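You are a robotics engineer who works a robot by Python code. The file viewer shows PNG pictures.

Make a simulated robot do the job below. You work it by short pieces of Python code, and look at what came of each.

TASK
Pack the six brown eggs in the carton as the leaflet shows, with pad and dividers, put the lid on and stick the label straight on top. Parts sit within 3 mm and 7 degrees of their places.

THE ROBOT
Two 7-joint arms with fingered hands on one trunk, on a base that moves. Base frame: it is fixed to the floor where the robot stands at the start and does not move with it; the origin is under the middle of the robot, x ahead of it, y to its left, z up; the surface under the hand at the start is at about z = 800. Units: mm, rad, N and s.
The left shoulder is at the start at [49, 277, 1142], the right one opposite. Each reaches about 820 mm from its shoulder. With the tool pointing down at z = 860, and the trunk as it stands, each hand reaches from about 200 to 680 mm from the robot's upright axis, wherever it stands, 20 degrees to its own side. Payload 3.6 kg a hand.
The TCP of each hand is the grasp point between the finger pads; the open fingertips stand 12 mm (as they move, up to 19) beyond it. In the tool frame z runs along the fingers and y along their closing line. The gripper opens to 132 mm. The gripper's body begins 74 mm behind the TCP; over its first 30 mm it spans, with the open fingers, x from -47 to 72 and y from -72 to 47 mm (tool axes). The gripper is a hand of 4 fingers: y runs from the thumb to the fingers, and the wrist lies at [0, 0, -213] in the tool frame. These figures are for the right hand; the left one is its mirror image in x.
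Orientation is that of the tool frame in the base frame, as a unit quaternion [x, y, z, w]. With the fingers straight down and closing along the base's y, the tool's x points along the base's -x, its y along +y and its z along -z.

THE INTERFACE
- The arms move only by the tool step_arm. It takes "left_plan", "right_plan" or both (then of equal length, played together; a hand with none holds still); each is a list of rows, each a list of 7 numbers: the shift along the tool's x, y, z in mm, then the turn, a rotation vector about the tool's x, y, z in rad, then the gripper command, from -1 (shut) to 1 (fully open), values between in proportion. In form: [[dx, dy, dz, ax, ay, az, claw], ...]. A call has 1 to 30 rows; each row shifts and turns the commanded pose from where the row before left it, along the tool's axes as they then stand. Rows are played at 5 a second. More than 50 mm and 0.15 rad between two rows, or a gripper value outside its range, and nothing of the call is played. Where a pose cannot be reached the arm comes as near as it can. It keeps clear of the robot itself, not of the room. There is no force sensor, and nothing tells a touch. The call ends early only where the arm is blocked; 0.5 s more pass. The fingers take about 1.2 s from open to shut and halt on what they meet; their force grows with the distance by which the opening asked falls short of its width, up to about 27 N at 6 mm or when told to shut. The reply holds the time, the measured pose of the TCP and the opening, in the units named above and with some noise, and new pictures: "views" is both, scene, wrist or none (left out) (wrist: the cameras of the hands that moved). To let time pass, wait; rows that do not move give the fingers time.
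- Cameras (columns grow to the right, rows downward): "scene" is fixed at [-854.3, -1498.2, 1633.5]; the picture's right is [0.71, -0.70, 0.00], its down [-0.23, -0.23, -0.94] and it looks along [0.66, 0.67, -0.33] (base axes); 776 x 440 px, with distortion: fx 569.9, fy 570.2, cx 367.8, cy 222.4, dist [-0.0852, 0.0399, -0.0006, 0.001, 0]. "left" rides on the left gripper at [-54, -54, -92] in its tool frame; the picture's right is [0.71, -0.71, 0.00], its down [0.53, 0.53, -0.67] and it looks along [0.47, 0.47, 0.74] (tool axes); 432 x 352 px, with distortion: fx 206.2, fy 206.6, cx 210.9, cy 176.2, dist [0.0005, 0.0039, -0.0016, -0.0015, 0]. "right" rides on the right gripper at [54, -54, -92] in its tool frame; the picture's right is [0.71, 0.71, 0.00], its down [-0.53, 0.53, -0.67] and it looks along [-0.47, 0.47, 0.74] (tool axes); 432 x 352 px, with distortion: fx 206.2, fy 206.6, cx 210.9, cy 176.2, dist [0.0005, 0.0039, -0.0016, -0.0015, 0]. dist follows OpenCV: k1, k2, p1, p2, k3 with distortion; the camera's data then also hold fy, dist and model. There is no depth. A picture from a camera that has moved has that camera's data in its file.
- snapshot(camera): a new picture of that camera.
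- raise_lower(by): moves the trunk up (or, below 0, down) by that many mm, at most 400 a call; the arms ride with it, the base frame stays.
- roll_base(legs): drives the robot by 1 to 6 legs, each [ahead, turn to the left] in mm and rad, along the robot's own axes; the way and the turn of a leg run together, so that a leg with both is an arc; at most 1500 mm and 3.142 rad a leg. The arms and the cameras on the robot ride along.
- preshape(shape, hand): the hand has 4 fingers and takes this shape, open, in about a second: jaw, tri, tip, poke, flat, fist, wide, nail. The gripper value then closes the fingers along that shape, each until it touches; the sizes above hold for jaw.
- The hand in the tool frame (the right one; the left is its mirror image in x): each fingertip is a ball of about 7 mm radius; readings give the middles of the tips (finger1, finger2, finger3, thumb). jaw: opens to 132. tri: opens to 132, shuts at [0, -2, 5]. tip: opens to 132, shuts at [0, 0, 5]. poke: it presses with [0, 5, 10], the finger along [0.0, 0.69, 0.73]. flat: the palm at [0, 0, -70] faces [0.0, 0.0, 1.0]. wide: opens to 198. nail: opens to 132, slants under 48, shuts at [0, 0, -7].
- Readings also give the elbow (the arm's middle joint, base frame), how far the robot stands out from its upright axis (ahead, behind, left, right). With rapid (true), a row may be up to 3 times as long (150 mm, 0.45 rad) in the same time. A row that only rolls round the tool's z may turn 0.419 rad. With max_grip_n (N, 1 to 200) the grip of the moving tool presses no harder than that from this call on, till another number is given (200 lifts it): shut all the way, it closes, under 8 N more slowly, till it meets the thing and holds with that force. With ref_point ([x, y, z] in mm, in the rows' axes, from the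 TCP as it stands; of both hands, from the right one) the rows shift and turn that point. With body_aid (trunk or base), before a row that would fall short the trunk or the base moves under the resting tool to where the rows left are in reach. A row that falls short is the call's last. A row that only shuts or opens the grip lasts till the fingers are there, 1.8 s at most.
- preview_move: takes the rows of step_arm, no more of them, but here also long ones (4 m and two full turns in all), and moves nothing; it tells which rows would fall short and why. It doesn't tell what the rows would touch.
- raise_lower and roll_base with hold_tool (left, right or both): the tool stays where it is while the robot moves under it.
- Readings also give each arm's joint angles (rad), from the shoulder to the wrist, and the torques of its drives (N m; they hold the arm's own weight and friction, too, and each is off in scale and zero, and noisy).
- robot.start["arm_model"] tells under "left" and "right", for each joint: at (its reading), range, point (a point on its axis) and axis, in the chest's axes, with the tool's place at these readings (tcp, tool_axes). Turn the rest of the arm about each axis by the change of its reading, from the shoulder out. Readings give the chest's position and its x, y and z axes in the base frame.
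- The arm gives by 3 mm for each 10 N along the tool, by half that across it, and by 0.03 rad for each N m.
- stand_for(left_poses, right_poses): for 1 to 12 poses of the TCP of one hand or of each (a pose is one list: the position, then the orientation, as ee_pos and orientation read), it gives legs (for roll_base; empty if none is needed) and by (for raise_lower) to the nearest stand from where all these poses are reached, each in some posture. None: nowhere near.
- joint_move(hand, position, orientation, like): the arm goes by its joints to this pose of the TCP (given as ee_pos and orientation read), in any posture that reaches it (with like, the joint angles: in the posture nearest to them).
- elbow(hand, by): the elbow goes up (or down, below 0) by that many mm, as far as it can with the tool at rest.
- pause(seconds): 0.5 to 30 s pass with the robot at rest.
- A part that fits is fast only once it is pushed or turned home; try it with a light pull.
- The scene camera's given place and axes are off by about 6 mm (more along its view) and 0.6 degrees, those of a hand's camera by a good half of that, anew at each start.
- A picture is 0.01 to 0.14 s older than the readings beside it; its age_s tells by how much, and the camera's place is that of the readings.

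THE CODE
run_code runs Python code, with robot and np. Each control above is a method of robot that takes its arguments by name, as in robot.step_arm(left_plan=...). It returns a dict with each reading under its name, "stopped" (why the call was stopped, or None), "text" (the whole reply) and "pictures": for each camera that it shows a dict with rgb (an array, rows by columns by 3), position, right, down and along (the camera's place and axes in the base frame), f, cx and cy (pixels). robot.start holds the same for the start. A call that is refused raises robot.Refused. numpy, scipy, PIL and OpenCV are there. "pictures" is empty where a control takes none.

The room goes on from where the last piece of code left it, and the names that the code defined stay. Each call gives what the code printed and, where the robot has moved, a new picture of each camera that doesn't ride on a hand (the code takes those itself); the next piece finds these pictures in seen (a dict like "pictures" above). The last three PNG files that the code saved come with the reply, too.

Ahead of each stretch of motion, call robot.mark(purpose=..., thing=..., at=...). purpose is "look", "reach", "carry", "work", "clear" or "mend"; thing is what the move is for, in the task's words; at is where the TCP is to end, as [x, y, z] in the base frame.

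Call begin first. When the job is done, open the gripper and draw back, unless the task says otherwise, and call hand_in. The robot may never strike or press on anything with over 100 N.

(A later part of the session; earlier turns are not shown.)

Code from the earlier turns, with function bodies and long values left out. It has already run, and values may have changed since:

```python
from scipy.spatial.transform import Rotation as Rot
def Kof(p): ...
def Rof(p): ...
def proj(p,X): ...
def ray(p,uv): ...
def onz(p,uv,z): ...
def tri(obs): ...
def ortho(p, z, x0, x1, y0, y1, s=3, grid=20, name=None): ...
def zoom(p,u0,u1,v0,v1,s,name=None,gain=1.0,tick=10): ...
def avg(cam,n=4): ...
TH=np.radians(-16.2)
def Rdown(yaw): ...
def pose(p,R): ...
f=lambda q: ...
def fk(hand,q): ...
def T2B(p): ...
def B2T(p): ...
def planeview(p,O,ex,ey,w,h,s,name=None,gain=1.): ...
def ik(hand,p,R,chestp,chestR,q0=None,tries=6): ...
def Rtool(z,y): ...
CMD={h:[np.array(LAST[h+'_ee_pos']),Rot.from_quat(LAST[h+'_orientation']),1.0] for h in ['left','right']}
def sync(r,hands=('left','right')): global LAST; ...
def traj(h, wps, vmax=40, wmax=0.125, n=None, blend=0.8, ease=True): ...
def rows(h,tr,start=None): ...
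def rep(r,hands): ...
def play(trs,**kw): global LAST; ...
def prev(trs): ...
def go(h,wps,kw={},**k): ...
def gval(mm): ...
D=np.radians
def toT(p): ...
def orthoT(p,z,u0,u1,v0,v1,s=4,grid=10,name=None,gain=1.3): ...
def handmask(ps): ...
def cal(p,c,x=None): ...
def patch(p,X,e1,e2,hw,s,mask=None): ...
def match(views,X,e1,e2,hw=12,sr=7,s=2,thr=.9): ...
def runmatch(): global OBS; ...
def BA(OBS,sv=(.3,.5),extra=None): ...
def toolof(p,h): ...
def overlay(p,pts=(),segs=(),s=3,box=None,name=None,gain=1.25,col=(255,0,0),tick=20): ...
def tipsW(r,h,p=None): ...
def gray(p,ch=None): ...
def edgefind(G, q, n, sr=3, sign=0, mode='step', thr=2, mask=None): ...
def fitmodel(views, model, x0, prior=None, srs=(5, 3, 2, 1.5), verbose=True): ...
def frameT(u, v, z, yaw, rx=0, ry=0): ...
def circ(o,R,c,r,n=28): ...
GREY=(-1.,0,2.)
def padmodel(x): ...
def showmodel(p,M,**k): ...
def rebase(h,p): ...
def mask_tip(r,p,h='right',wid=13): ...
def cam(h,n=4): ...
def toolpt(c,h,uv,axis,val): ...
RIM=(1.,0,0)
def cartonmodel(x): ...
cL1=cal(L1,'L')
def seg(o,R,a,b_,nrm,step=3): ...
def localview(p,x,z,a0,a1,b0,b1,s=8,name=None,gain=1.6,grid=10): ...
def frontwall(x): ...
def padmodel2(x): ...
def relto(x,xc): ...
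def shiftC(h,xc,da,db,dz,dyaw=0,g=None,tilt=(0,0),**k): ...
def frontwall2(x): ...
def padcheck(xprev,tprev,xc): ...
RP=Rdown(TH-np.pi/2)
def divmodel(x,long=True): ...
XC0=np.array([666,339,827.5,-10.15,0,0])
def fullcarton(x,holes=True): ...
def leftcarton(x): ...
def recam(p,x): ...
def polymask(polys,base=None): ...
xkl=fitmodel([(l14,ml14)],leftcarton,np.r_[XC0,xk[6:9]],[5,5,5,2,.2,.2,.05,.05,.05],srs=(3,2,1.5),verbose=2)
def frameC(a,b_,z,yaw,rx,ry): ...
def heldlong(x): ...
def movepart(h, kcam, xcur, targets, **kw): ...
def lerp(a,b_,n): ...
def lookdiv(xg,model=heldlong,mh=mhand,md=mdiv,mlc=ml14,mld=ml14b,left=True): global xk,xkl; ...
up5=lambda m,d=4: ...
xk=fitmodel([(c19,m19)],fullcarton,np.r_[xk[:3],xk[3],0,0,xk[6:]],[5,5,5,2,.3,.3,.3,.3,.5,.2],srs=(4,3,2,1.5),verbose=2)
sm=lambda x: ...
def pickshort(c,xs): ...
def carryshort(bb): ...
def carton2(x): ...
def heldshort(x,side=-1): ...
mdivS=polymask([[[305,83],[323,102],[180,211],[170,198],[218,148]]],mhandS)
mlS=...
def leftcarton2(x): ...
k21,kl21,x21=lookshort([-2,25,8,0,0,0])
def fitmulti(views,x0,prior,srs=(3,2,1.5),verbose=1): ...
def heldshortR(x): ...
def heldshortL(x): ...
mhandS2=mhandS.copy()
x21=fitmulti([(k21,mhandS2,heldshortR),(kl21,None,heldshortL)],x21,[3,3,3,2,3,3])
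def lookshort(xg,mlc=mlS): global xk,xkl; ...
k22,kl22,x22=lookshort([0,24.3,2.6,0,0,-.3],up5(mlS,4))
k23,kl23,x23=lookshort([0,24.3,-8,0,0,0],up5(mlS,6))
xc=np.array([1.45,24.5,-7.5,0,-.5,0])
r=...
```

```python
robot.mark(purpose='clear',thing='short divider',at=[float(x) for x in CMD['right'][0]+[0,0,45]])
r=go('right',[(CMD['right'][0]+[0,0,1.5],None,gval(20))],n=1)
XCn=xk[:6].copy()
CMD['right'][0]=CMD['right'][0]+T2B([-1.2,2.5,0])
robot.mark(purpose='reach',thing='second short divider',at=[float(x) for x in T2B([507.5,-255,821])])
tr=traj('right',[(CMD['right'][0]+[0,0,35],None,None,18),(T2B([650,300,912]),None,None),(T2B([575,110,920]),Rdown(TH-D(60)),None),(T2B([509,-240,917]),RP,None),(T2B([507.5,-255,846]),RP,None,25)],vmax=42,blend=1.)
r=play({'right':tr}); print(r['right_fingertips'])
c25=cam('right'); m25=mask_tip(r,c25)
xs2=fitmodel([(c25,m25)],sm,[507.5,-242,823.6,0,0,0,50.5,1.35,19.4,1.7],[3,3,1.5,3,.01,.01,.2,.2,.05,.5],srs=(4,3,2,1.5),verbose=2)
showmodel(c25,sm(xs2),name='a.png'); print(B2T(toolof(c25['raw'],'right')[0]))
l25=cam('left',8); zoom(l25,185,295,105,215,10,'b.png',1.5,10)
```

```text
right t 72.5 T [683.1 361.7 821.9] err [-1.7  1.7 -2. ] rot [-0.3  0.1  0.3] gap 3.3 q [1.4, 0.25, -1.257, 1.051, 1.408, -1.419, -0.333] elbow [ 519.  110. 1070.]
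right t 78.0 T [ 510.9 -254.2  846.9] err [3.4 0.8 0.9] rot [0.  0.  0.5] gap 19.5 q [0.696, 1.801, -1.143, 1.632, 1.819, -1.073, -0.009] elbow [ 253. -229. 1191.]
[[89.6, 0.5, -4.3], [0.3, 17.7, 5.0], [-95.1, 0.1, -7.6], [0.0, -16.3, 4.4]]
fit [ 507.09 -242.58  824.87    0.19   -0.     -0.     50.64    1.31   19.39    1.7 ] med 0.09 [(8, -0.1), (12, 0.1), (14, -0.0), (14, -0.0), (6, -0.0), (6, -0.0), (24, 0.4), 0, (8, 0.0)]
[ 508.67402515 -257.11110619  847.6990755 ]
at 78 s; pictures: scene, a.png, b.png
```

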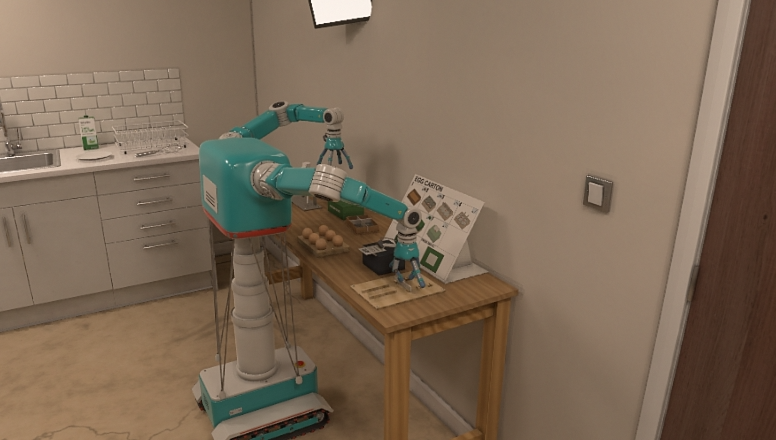

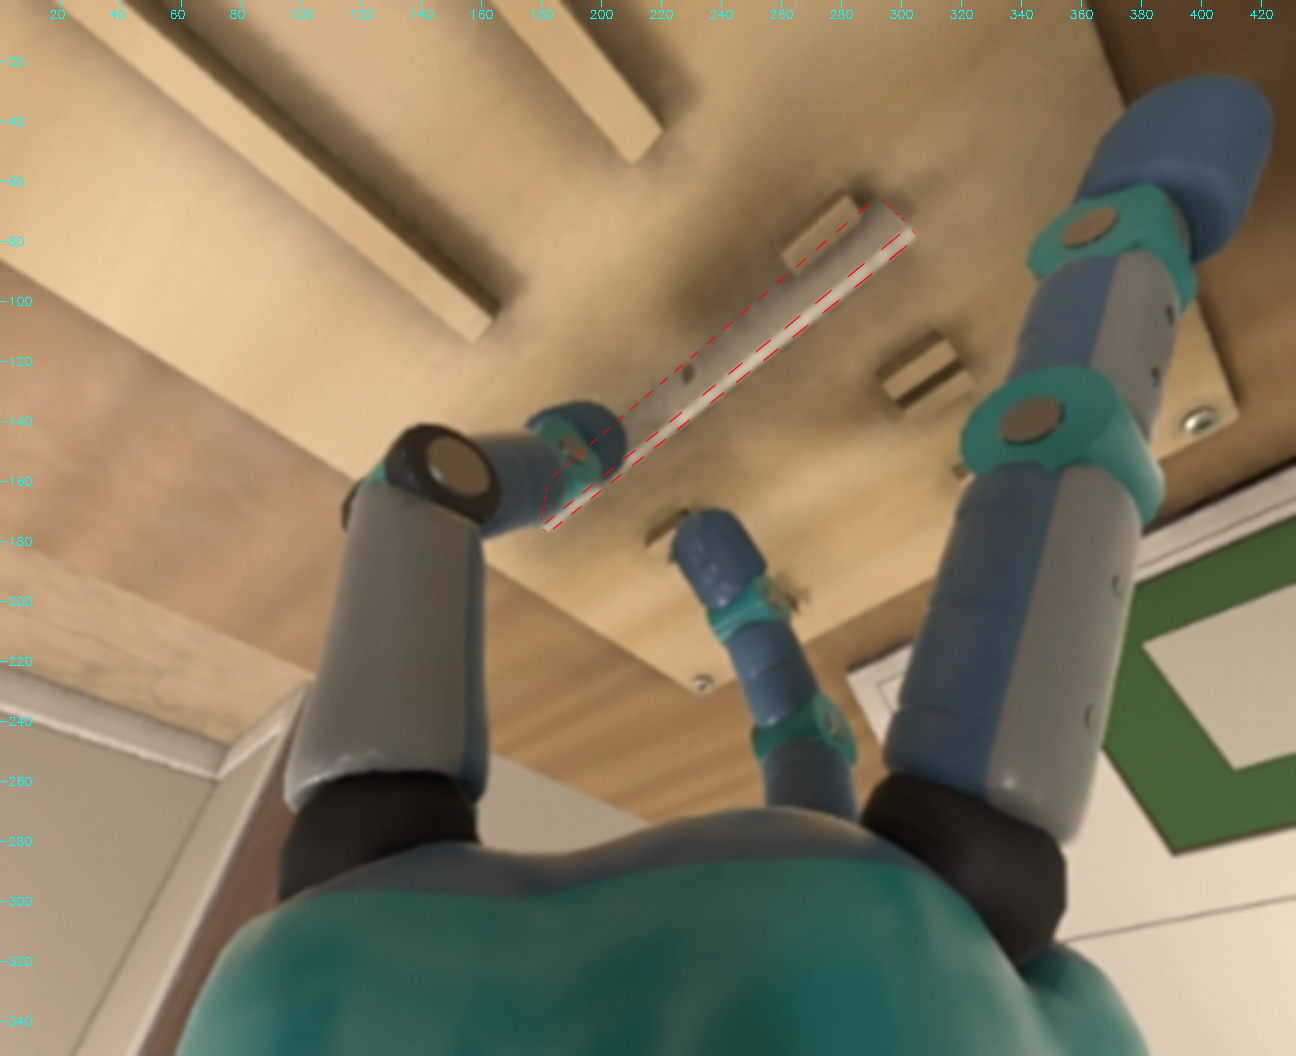

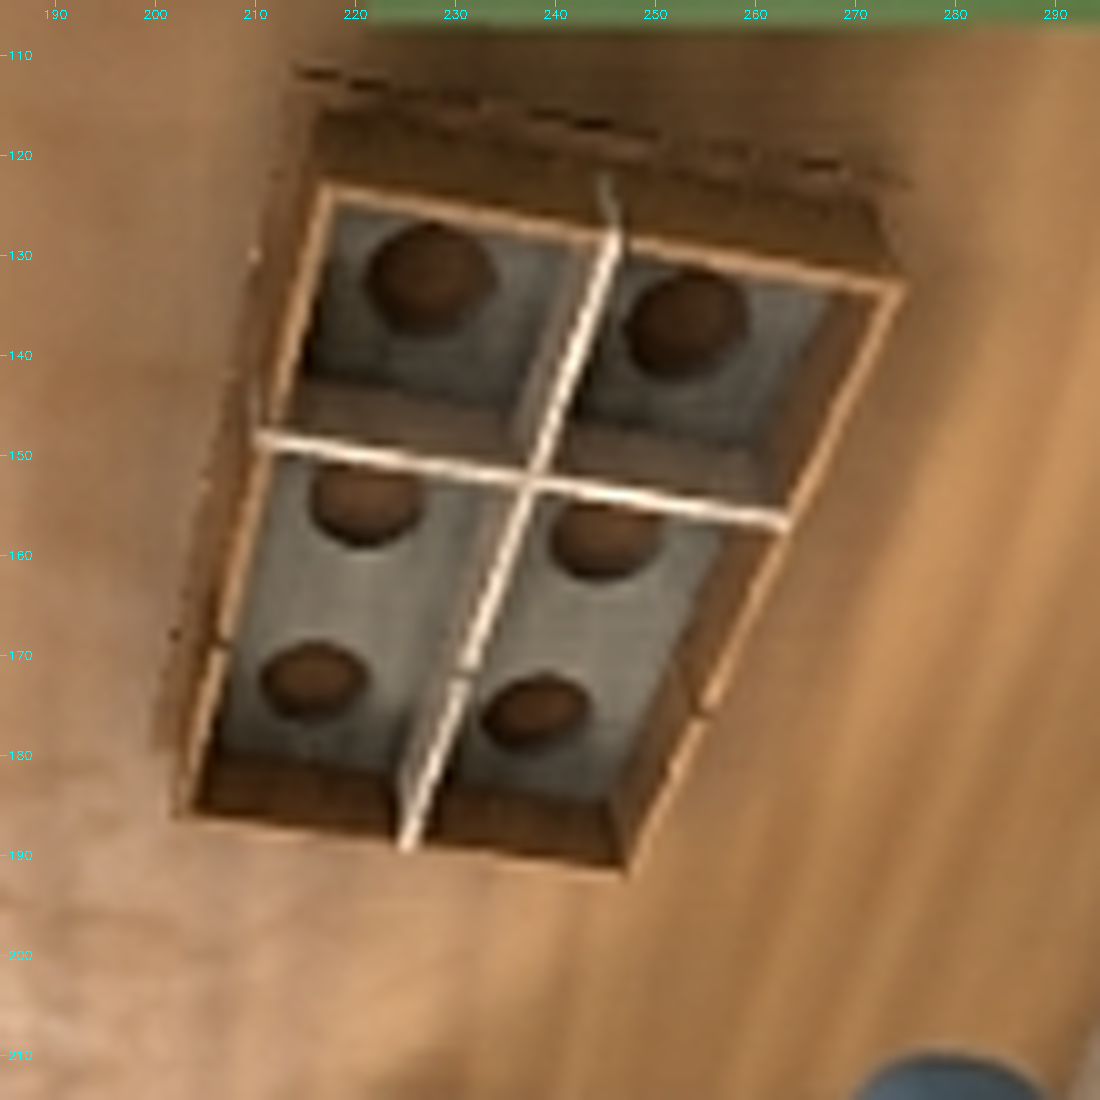

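```python
def carryshort(bb):
    o,R=frameT(*XCn[:4]); Q=Rot.from_rotvec(R.apply([D(3.3),0,0]))*Rdown(TH+D(XCn[3])); p0=CMD['right'][0]; t=B2T(p0)
    robot.mark(purpose='carry',thing='second short divider',at=[float(x) for x in o+R.apply([13,bb,-2])])
    tr=traj('right',[(p0+[0,0,22],None,None,12),(T2B([t[0]+3,t[1]+6,920]),None,None,30),(T2B([585,120,922]),Rdown(TH-D(35)),None),(o+R.apply([5,bb-25,72]),Q,None),(o+R.apply([14.5,bb-2,24.5]),Q,None,18)],vmax=42,blend=1.)
    r=play({'right':tr}); print(r['right_fingertips'])
pickshort(c25,xs2); carryshort(-24.3)
mlS2=polymask([[[188,163],[268,163],[290,180],[290,352],[200,352],[200,190]]])
def carton2(x):
    o,R=frameT(*x[:6]); pa,pb,pz,wt=x[6:10]; pt=48.6; hl=1.5*pt; M=[]
    for a,b_ in [(-hl+4,-pt/2-4),(-pt/2+4,pt/2-4),(pt/2+4,hl-4)]:
        for s_ in (-1,1):
            M.append((*seg(o,R,[-pt+s_*wt/2,a,0],[-pt+s_*wt/2,b_,0],[s_,0,0],-10),-1,'step',RIM))
        M.append((*seg(o,R,[pt,a,0],[pt,b_,0],[1,0,0],-14),1,'ridge',RIM))
    for a,b_ in [(-pt+4,-4),(4,pt-4)]:
        for s_ in (-1,1): M.append((*seg(o,R,[a,-hl+s_*wt/2,0],[b_,-hl+s_*wt/2,0],[0,s_,0],-10),-1,'step',RIM))
        M.append((*seg(o,R,[a,hl,0],[b_,hl,0],[0,1,0],-14),1,'ridge',RIM))
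    for a in (-.5,.5):
        for c in (-1,0): M.append((*circ(o,R,[pa+a*pt,pb+c*pt,pz],11.8),1,'step',GREY))
    return M
k26,kl26,x26=lookshort([0,-24.3,7,0,0,-.5],mlS2)
```

```text
right t 79.3 T [ 509.2 -254.9  820.1] err [ 2.1  0.7 -2.6] rot [ 0.1  0.1 -0.3] gap 19.5 q [0.665, 1.765, -1.161, 1.621, 1.792, -1.021, 0.014] elbow [ 260. -228. 1183.]
right t 80.6 T [ 509.2 -254.8  820.2] err [ 2.1  0.8 -2.5] rot [ 0.1  0.1 -0.3] gap 0.0 q [0.665, 1.765, -1.161, 1.623, 1.792, -1.023, 0.014] elbow [ 260. -228. 1183.]
[[94.3, -0.4, -8.0], [0.8, 5.9, 5.5], [-93.5, -0.2, -6.9], [-0.1, -4.6, 4.9]]
right t 85.5 T [682.8 314.3 847.7] err [ 6.3  0.7 -3.9] rot [-0.2  0.3 -0.5] gap 0.0 q [1.374, 0.405, -1.227, 1.234, 1.401, -1.471, -0.298] elbow [ 524.   60. 1084.]
[[75.5, 0.4, 3.8], [0.8, 5.9, 5.5], [-74.8, 0.4, 4.0], [-0.1, -4.6, 4.9]]
fit [668.88 341.26 827.28 -10.22   0.13   0.32  -0.16  -0.22 -20.56   3.04] med 0.11 131
fit [667.23 341.7  829.95 -10.35  -0.07   0.18  -0.15  -0.21 -20.56] med 0.09 96
fit [  0.   -24.77   6.88   0.17   1.47  -0.06] sd [3.   0.59 0.97 0.75 0.57 1.01] [(23, 0.0), (3, -0.1), (36, 0.0), 0, 0]
fit [  1.03 -23.37   4.5   -0.39   0.07  -0.8 ] sd [0.26 0.07 0.08 0.15 0.19 0.2 ] [(24, 0.0), (3, -0.0), (36, 0.0), 0, (2, -0.0), (7, 0.0), (8, -0.0), (30, 0.0), (3, -0.2), 0]
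at 86 s; pictures: scene, a.png, b.png
```

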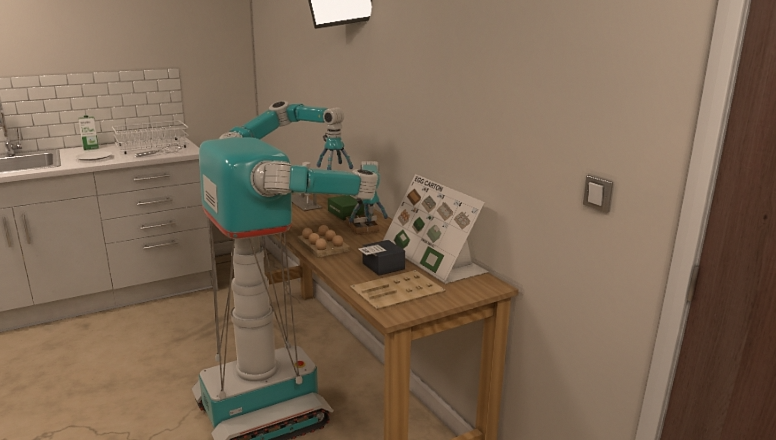

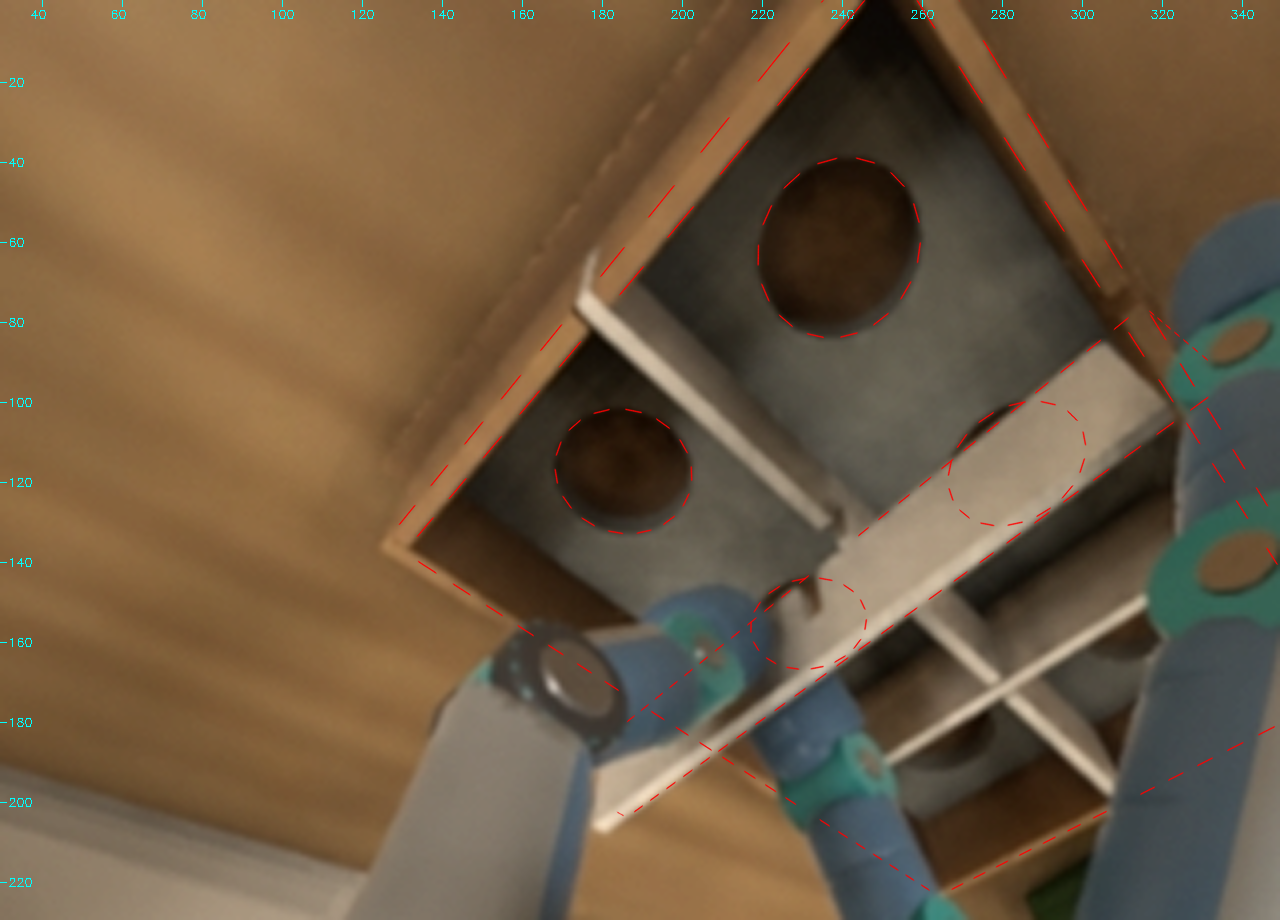

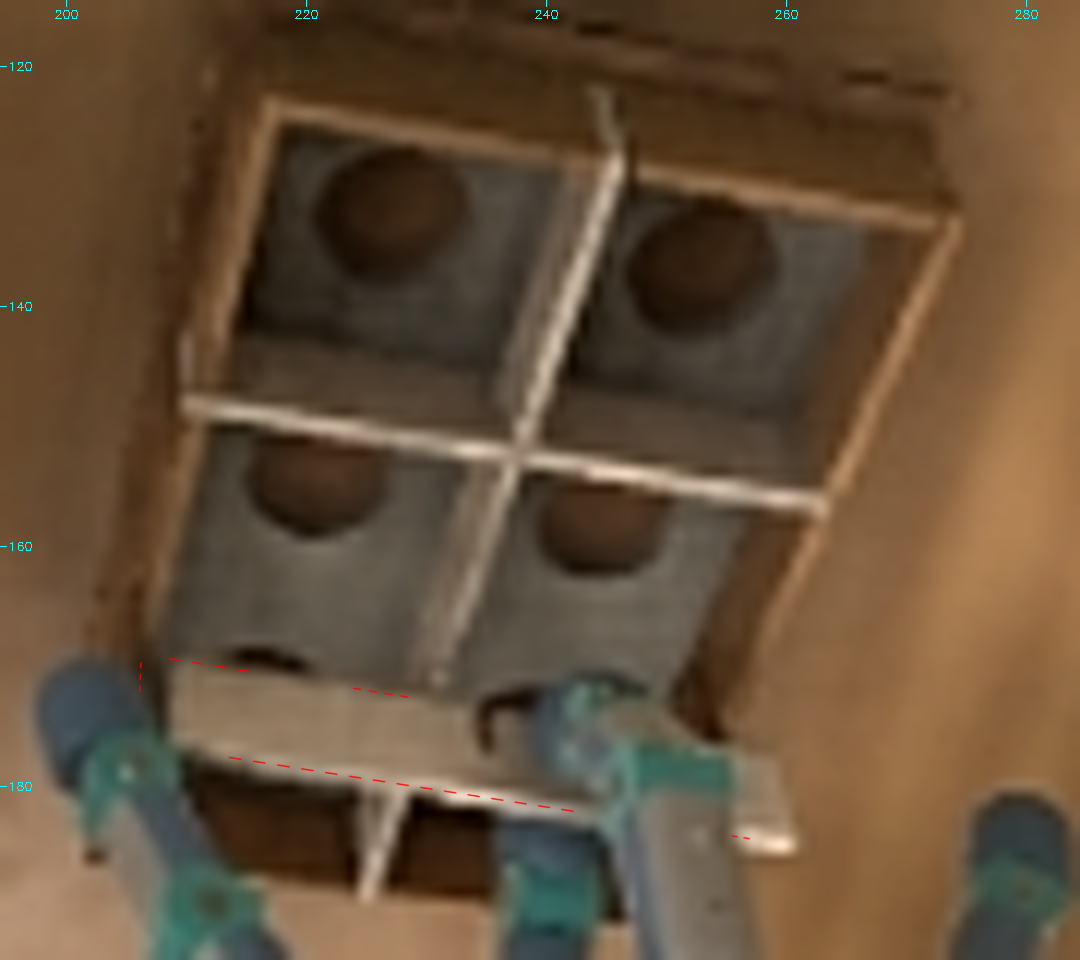

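```python
x26=fitmulti([(k26,mhandS2,heldshortR),(kl26,None,heldshortL)],[6.3,-23.4,4.5,0,0,-.8],[3,3,3,2,3,3],srs=(3,2,1.5))
showmodel(k26,heldshortR(x26),name='a.png',box=(160,340,60,220),s=7,gain=1.5)
showmodel(kl26,heldshortL(x26),name='b.png',box=(195,285,155,200),s=14,gain=1.4)
```

```text
fit [  6.58 -23.5    4.69  -0.58   0.06  -1.05] sd [0.03 0.06 0.06 0.1  0.19 0.12] [(23, -0.0), (1, -0.1), (39, -0.0), (13, 0.0), (10, -0.0), (8, -0.1), (8, -0.0), (30, 0.1), (4, -0.1), (6, -0.4)]
at 86 s; pictures: a.png, b.png
```

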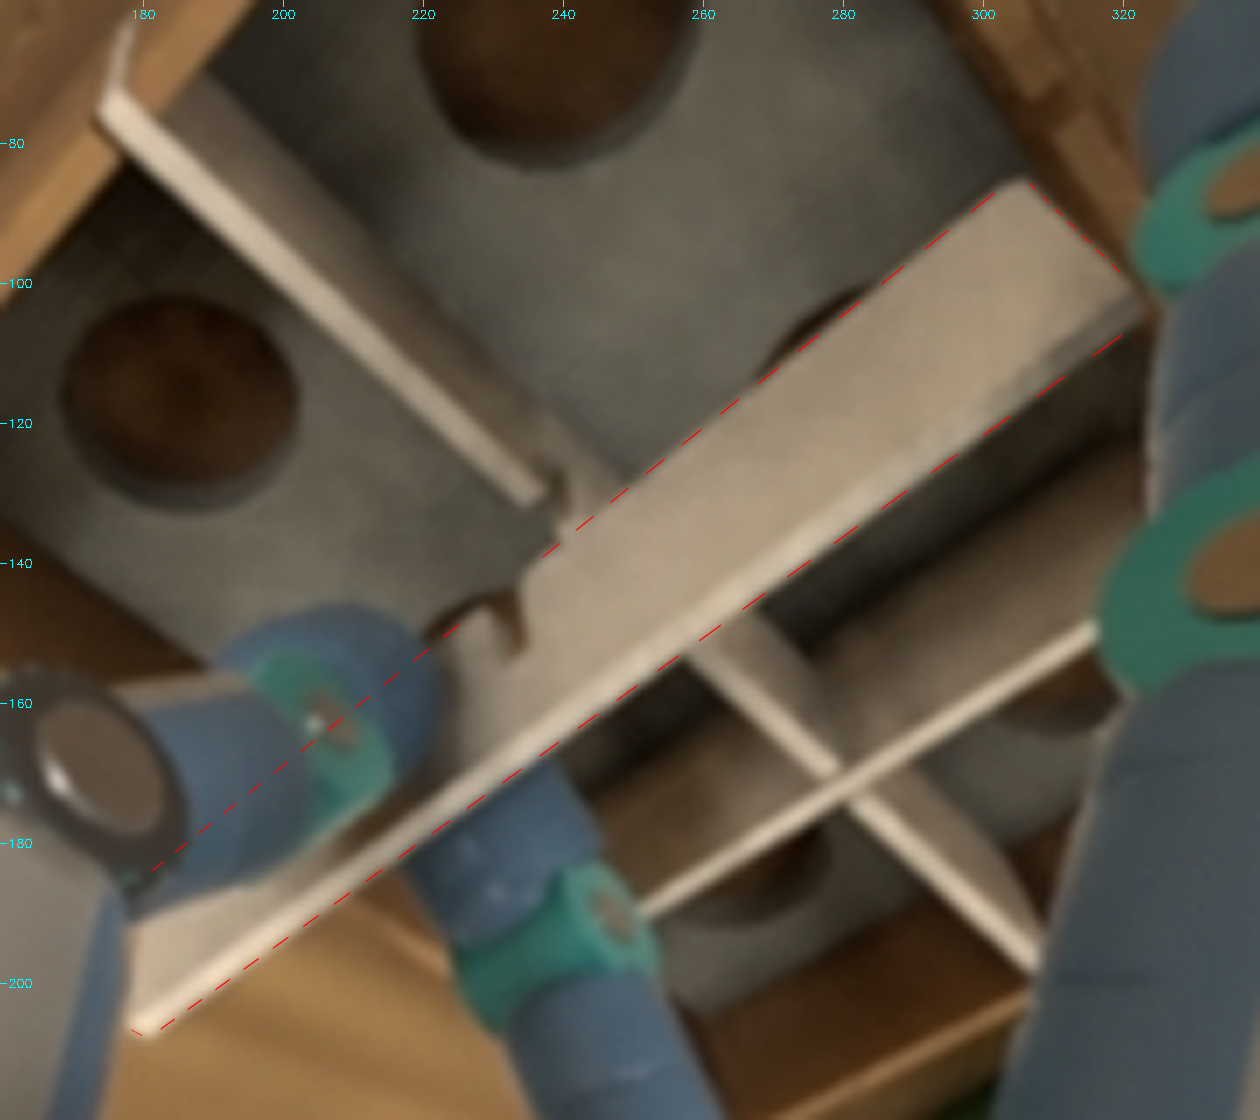

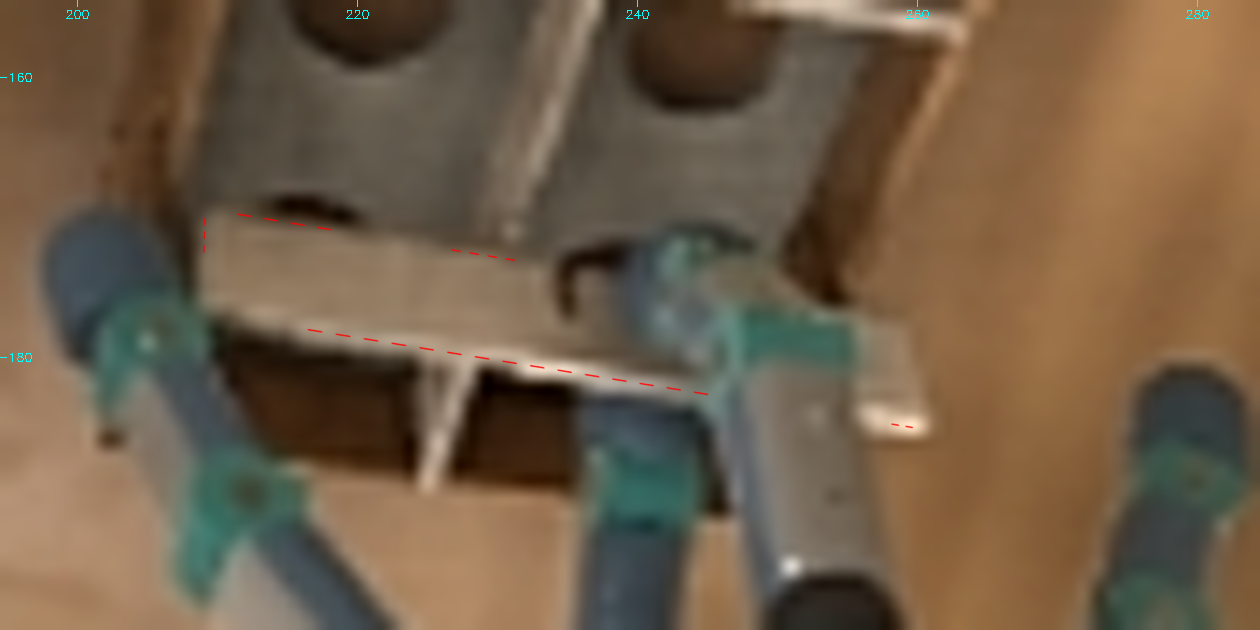

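```python
r=movepart('right',k26,x26,lerp(x26,[-.3,-24.3,2.8,0,0,-.3],2)); print(r['right_fingertips'])
k27,kl27,x27=lookshort([0,-24.3,2.8,0,0,-.3],mlS2)
```

```text
right t 86.3 T [675.9 314.5 845.4] err [ 6.   0.3 -4.2] rot [-0.   0.  -0.4] gap 0.0 q [1.361, 0.415, -1.225, 1.269, 1.403, -1.471, -0.291] elbow [ 521.   55. 1078.]
[[75.5, 0.4, 3.8], [0.8, 5.9, 5.5], [-74.8, 0.4, 4.0], [-0.1, -4.6, 4.9]]
fit [667.02 341.64 827.79 -10.23   0.16   0.43  -0.22  -0.19 -20.51   3.07] med 0.13 142
fit [667.23 341.69 829.86 -10.29   0.02   0.14  -0.21  -0.18 -20.52] med 0.07 96
fit [ -1.42 -24.75   2.67   0.45   0.39  -0.52] sd [0.03 0.14 0.26 0.33 0.31 0.43] [(24, -0.0), (1, 0.2), (39, 0.0), (13, 0.0), (10, -0.0)]
fit [ -1.43 -24.8    2.74   0.47   0.44  -0.48] sd [0.03 0.06 0.06 0.1  0.19 0.11] [(24, -0.0), (1, 0.3), (39, -0.0), (13, 0.1), (10, 0.0), (8, 0.0), (8, -0.0), (30, 0.0), (4, 0.1), (6, -0.2)]
at 86 s; pictures: scene, a.png, b.png
```

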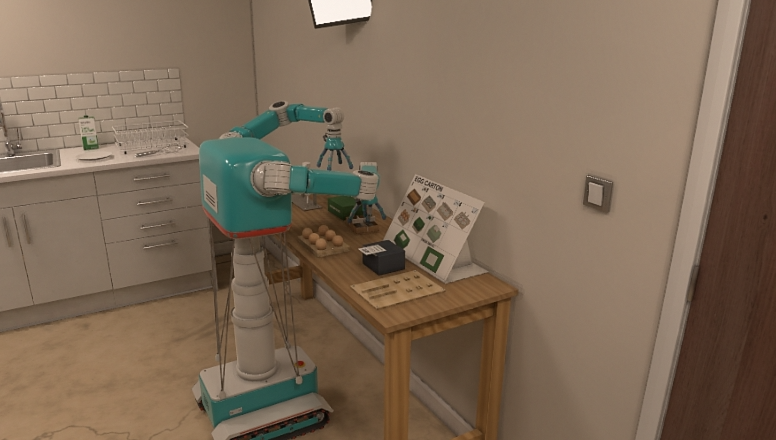

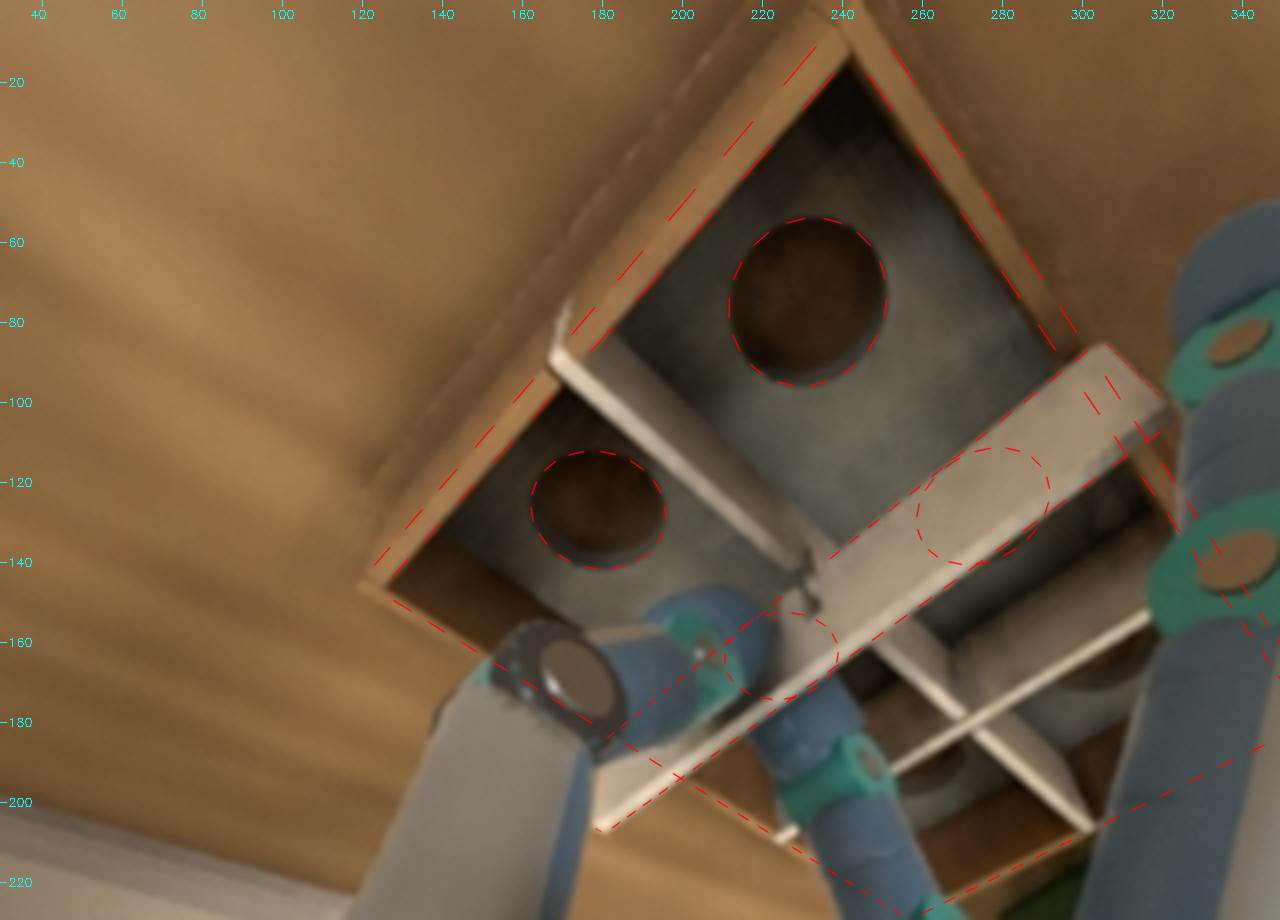

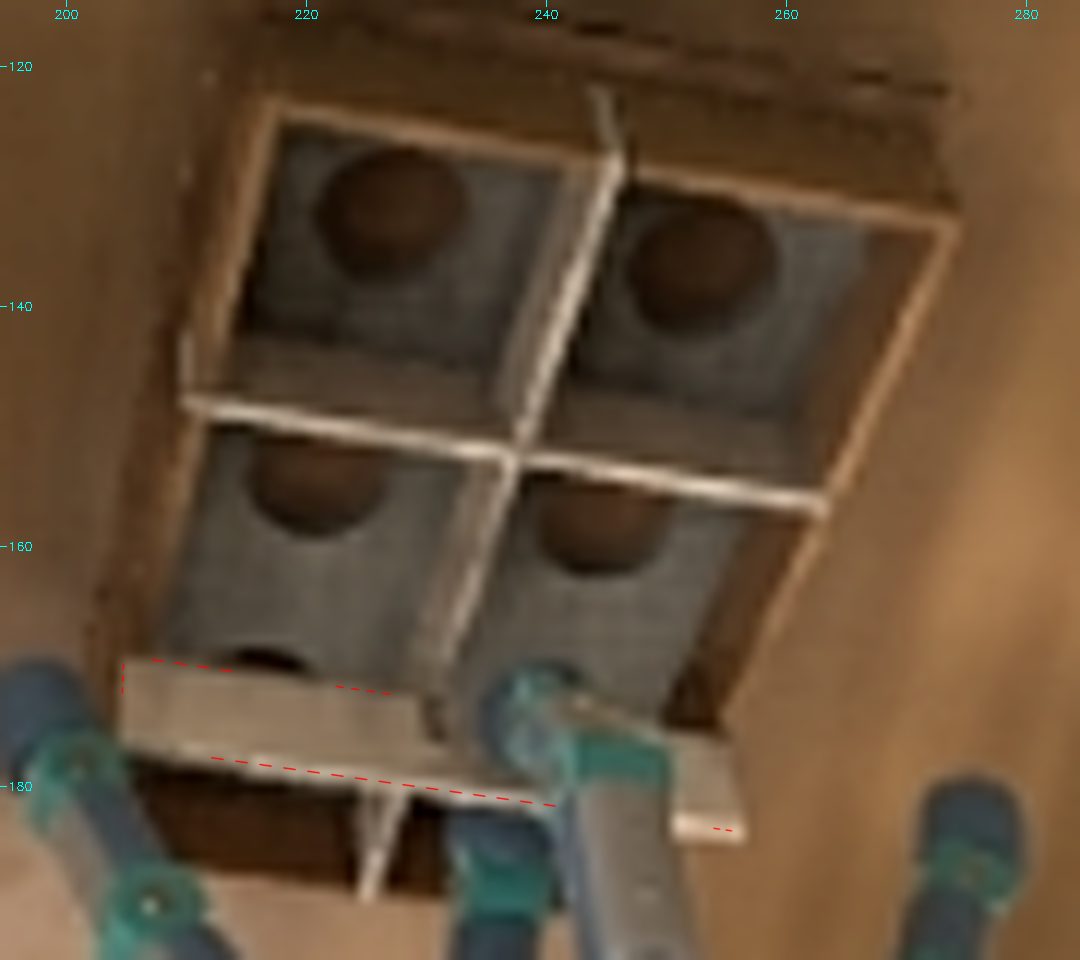

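```python
r=movepart('right',k27,x27,[[-.6,-24.25,1.8,0.05,0.1,-.4],[-.6,-24.25,.3,0.05,.1,-.4],[-.6,-24.25,-1.5,0.05,.1,-.3],[-.6,-24.25,-4,0,0,-.2],[-.6,-24.25,-7,0,0,0]]); print(r['right_fingertips'])
k28,kl28,x28=lookshort([0,-24.3,-7,0,0,0],up5(mlS2,4))
```

```text
right t 87.6 T [676.4 313.5 835.8] err [ 5.5 -1.1 -3.9] rot [-0.  -0.3 -0.3] gap 0.0 q [1.353, 0.398, -1.234, 1.241, 1.395, -1.464, -0.297] elbow [ 522.   61. 1075.]
[[75.5, 0.4, 3.8], [0.8, 5.9, 5.5], [-74.8, 0.4, 4.0], [-0.1, -4.6, 4.9]]
fit [667.25 341.43 826.46 -10.2    0.11   0.2   -0.19  -0.19 -20.52   3.07] med 0.11 142
fit [667.24 341.29 829.56 -10.33   0.11   0.14  -0.19  -0.18 -20.53] med 0.08 93
fit [ -0.27 -24.12  -6.81  -0.03   0.08  -0.11] sd [0.04 0.17 0.33 0.41 0.36 0.54] [(23, -0.0), (1, 0.2), (39, 0.0), (11, 0.0), (10, -0.0)]
fit [ -0.29 -24.19  -6.73  -0.     0.08  -0.05] sd [0.04 0.06 0.06 0.11 0.19 0.12] [(23, 0.0), (1, 0.2), (39, 0.0), (11, 0.1), (10, 0.0), (7, 0.2), (8, 0.1), (30, -0.0), (4, -0.0), (6, -0.3)]
at 88 s; pictures: scene, a.png, b.png
```

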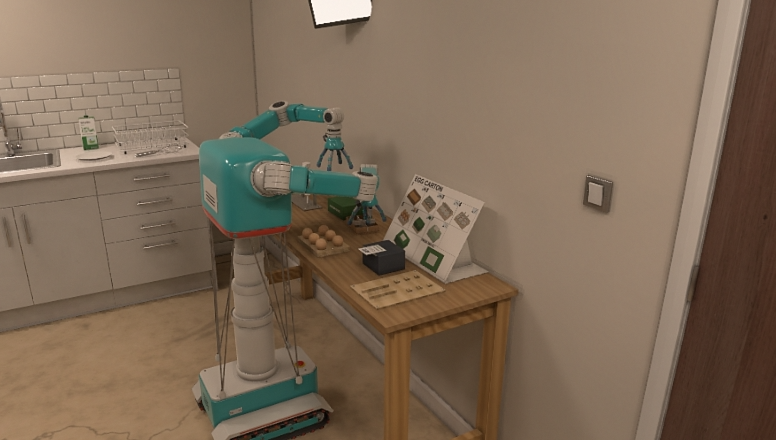

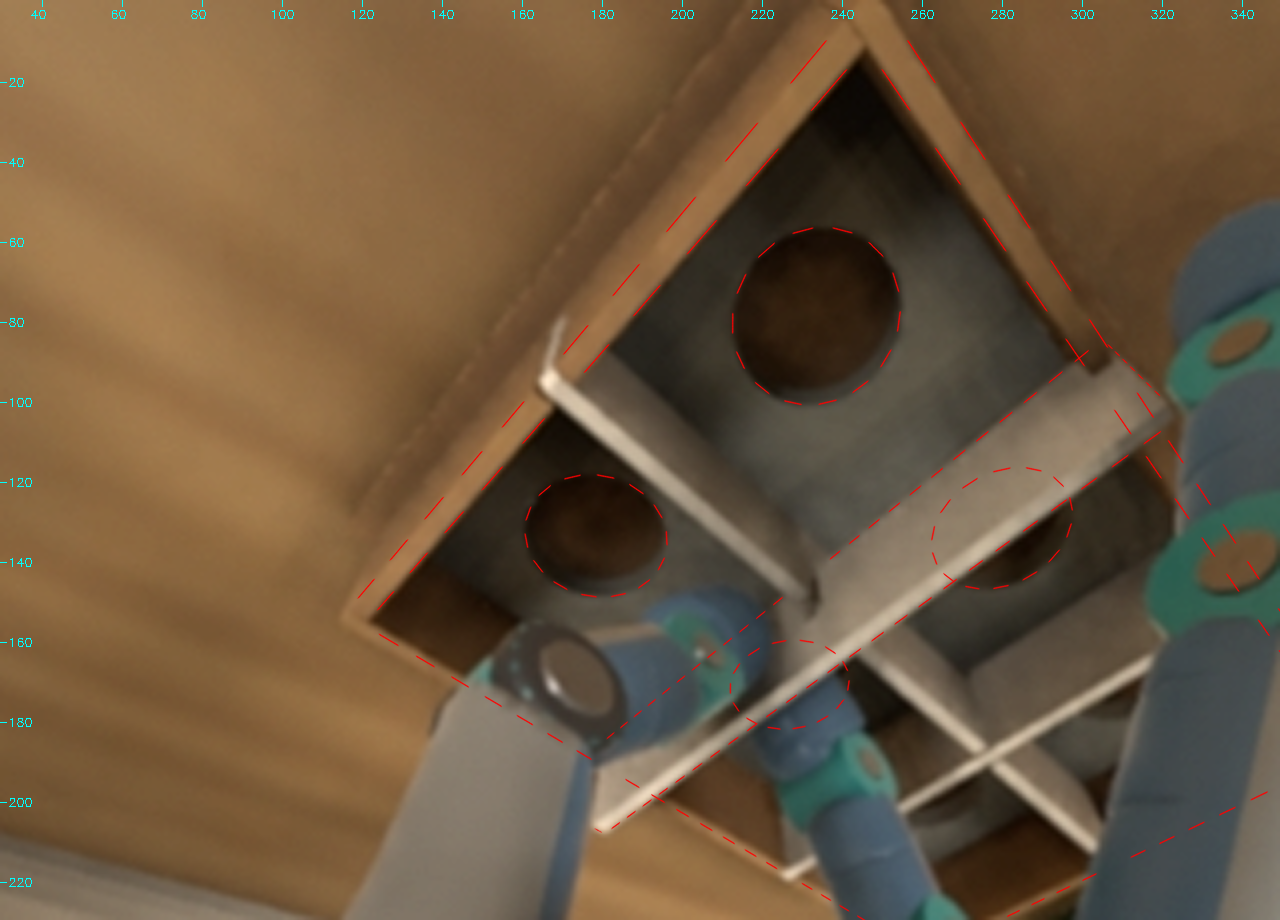

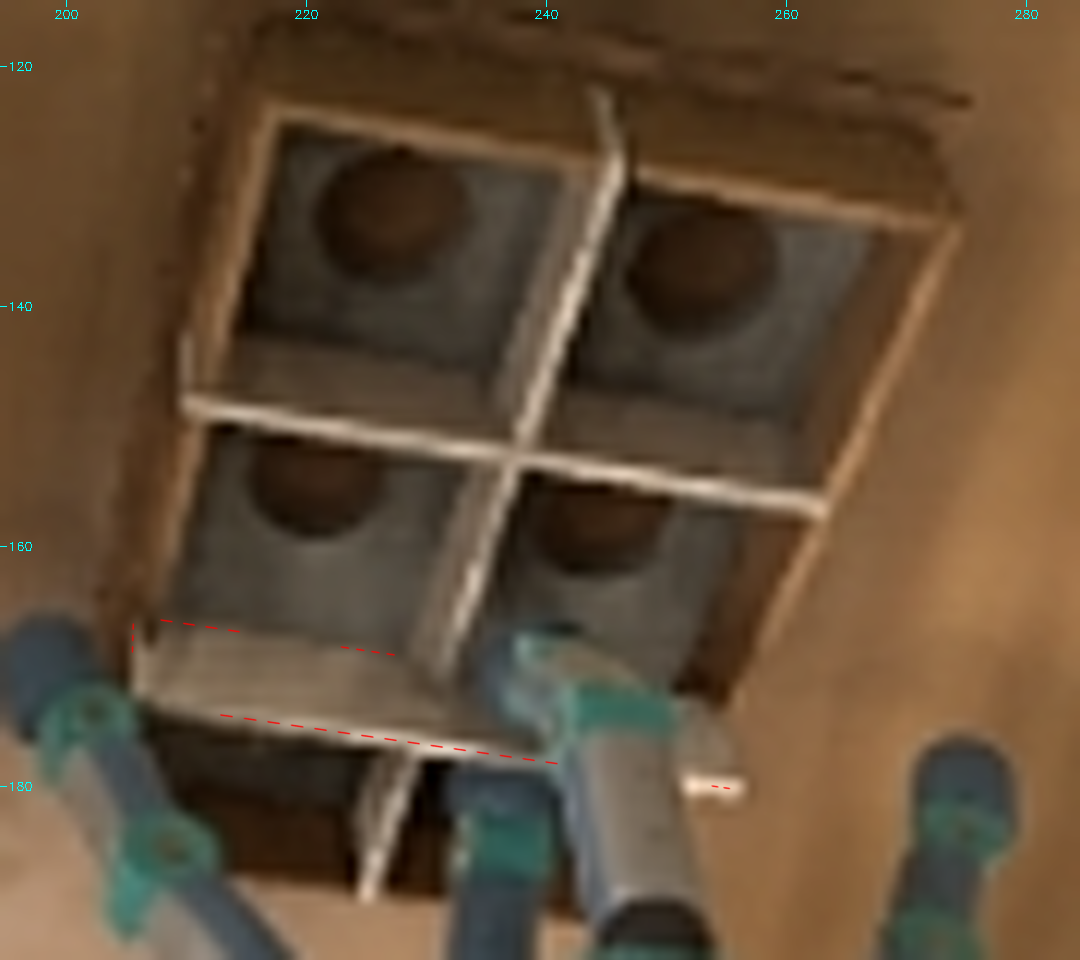

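```python
r=movepart('right',k28,x28,lerp(x28,[-.1,-24.25,-22.3,0,0,0],4))
k29,kl29,x29=lookshort([0,-24.3,-19.4,0,0,0],up5(mlS2,9))
assert x29[2]<-18.5
robot.mark(purpose='clear',thing='second short divider',at=[float(x) for x in CMD['right'][0]+[0,0,45]])
r=go('right',[(None,None,gval(20))],n=1); print(r['right_fingertips'])
zoom(cL1,160,310,0,170,8,'c.png',1.2,10)
```

```text
right t 88.7 T [677.7 315.1 822.3] err [ 6.6  0.6 -1.9] rot [-0.5 -0.2 -0.4] gap 0.0 q [1.337, 0.379, -1.246, 1.211, 1.381, -1.452, -0.309] elbow [ 520.   67. 1068.]
fit [667.18 342.56 828.95 -10.25   0.22   0.16  -0.23  -0.18 -20.49   3.05] med 0.13 137
fit [667.27 340.94 829.3  -10.31   0.17   0.04  -0.22  -0.18 -20.49] med 0.07 85
fit [ -0.84 -24.22 -19.05  -0.21  -0.71  -0.38] sd [0.09 0.22 0.46 0.65 0.47 0.87] [(23, -0.0), (1, -0.1), (39, -0.0), (7, -0.4), (10, -0.0)]
fit [ -0.81 -24.21 -19.08  -0.15  -0.8   -0.31] sd [0.08 0.06 0.07 0.13 0.19 0.15] [(23, 0.0), (1, -0.0), (39, -0.0), (6, -0.3), (10, -0.0), (7, 0.1), (8, 0.5), (30, -0.1), (4, -0.4), (6, -0.2)]
right t 90.2 T [675.2 315.2 821.4] err [ 4.1  0.7 -2.8] rot [-0.5 -0.1 -0.4] gap 26.9 q [1.335, 0.377, -1.246, 1.208, 1.381, -1.452, -0.309] elbow [ 517.   67. 1067.]
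[[96.0, -0.5, -8.8], [0.4, 16.5, 5.9], [-93.3, -0.1, -6.2], [-0.1, -20.4, 4.1]]
at 90 s; pictures: scene, a.png, b.png, c.png
```

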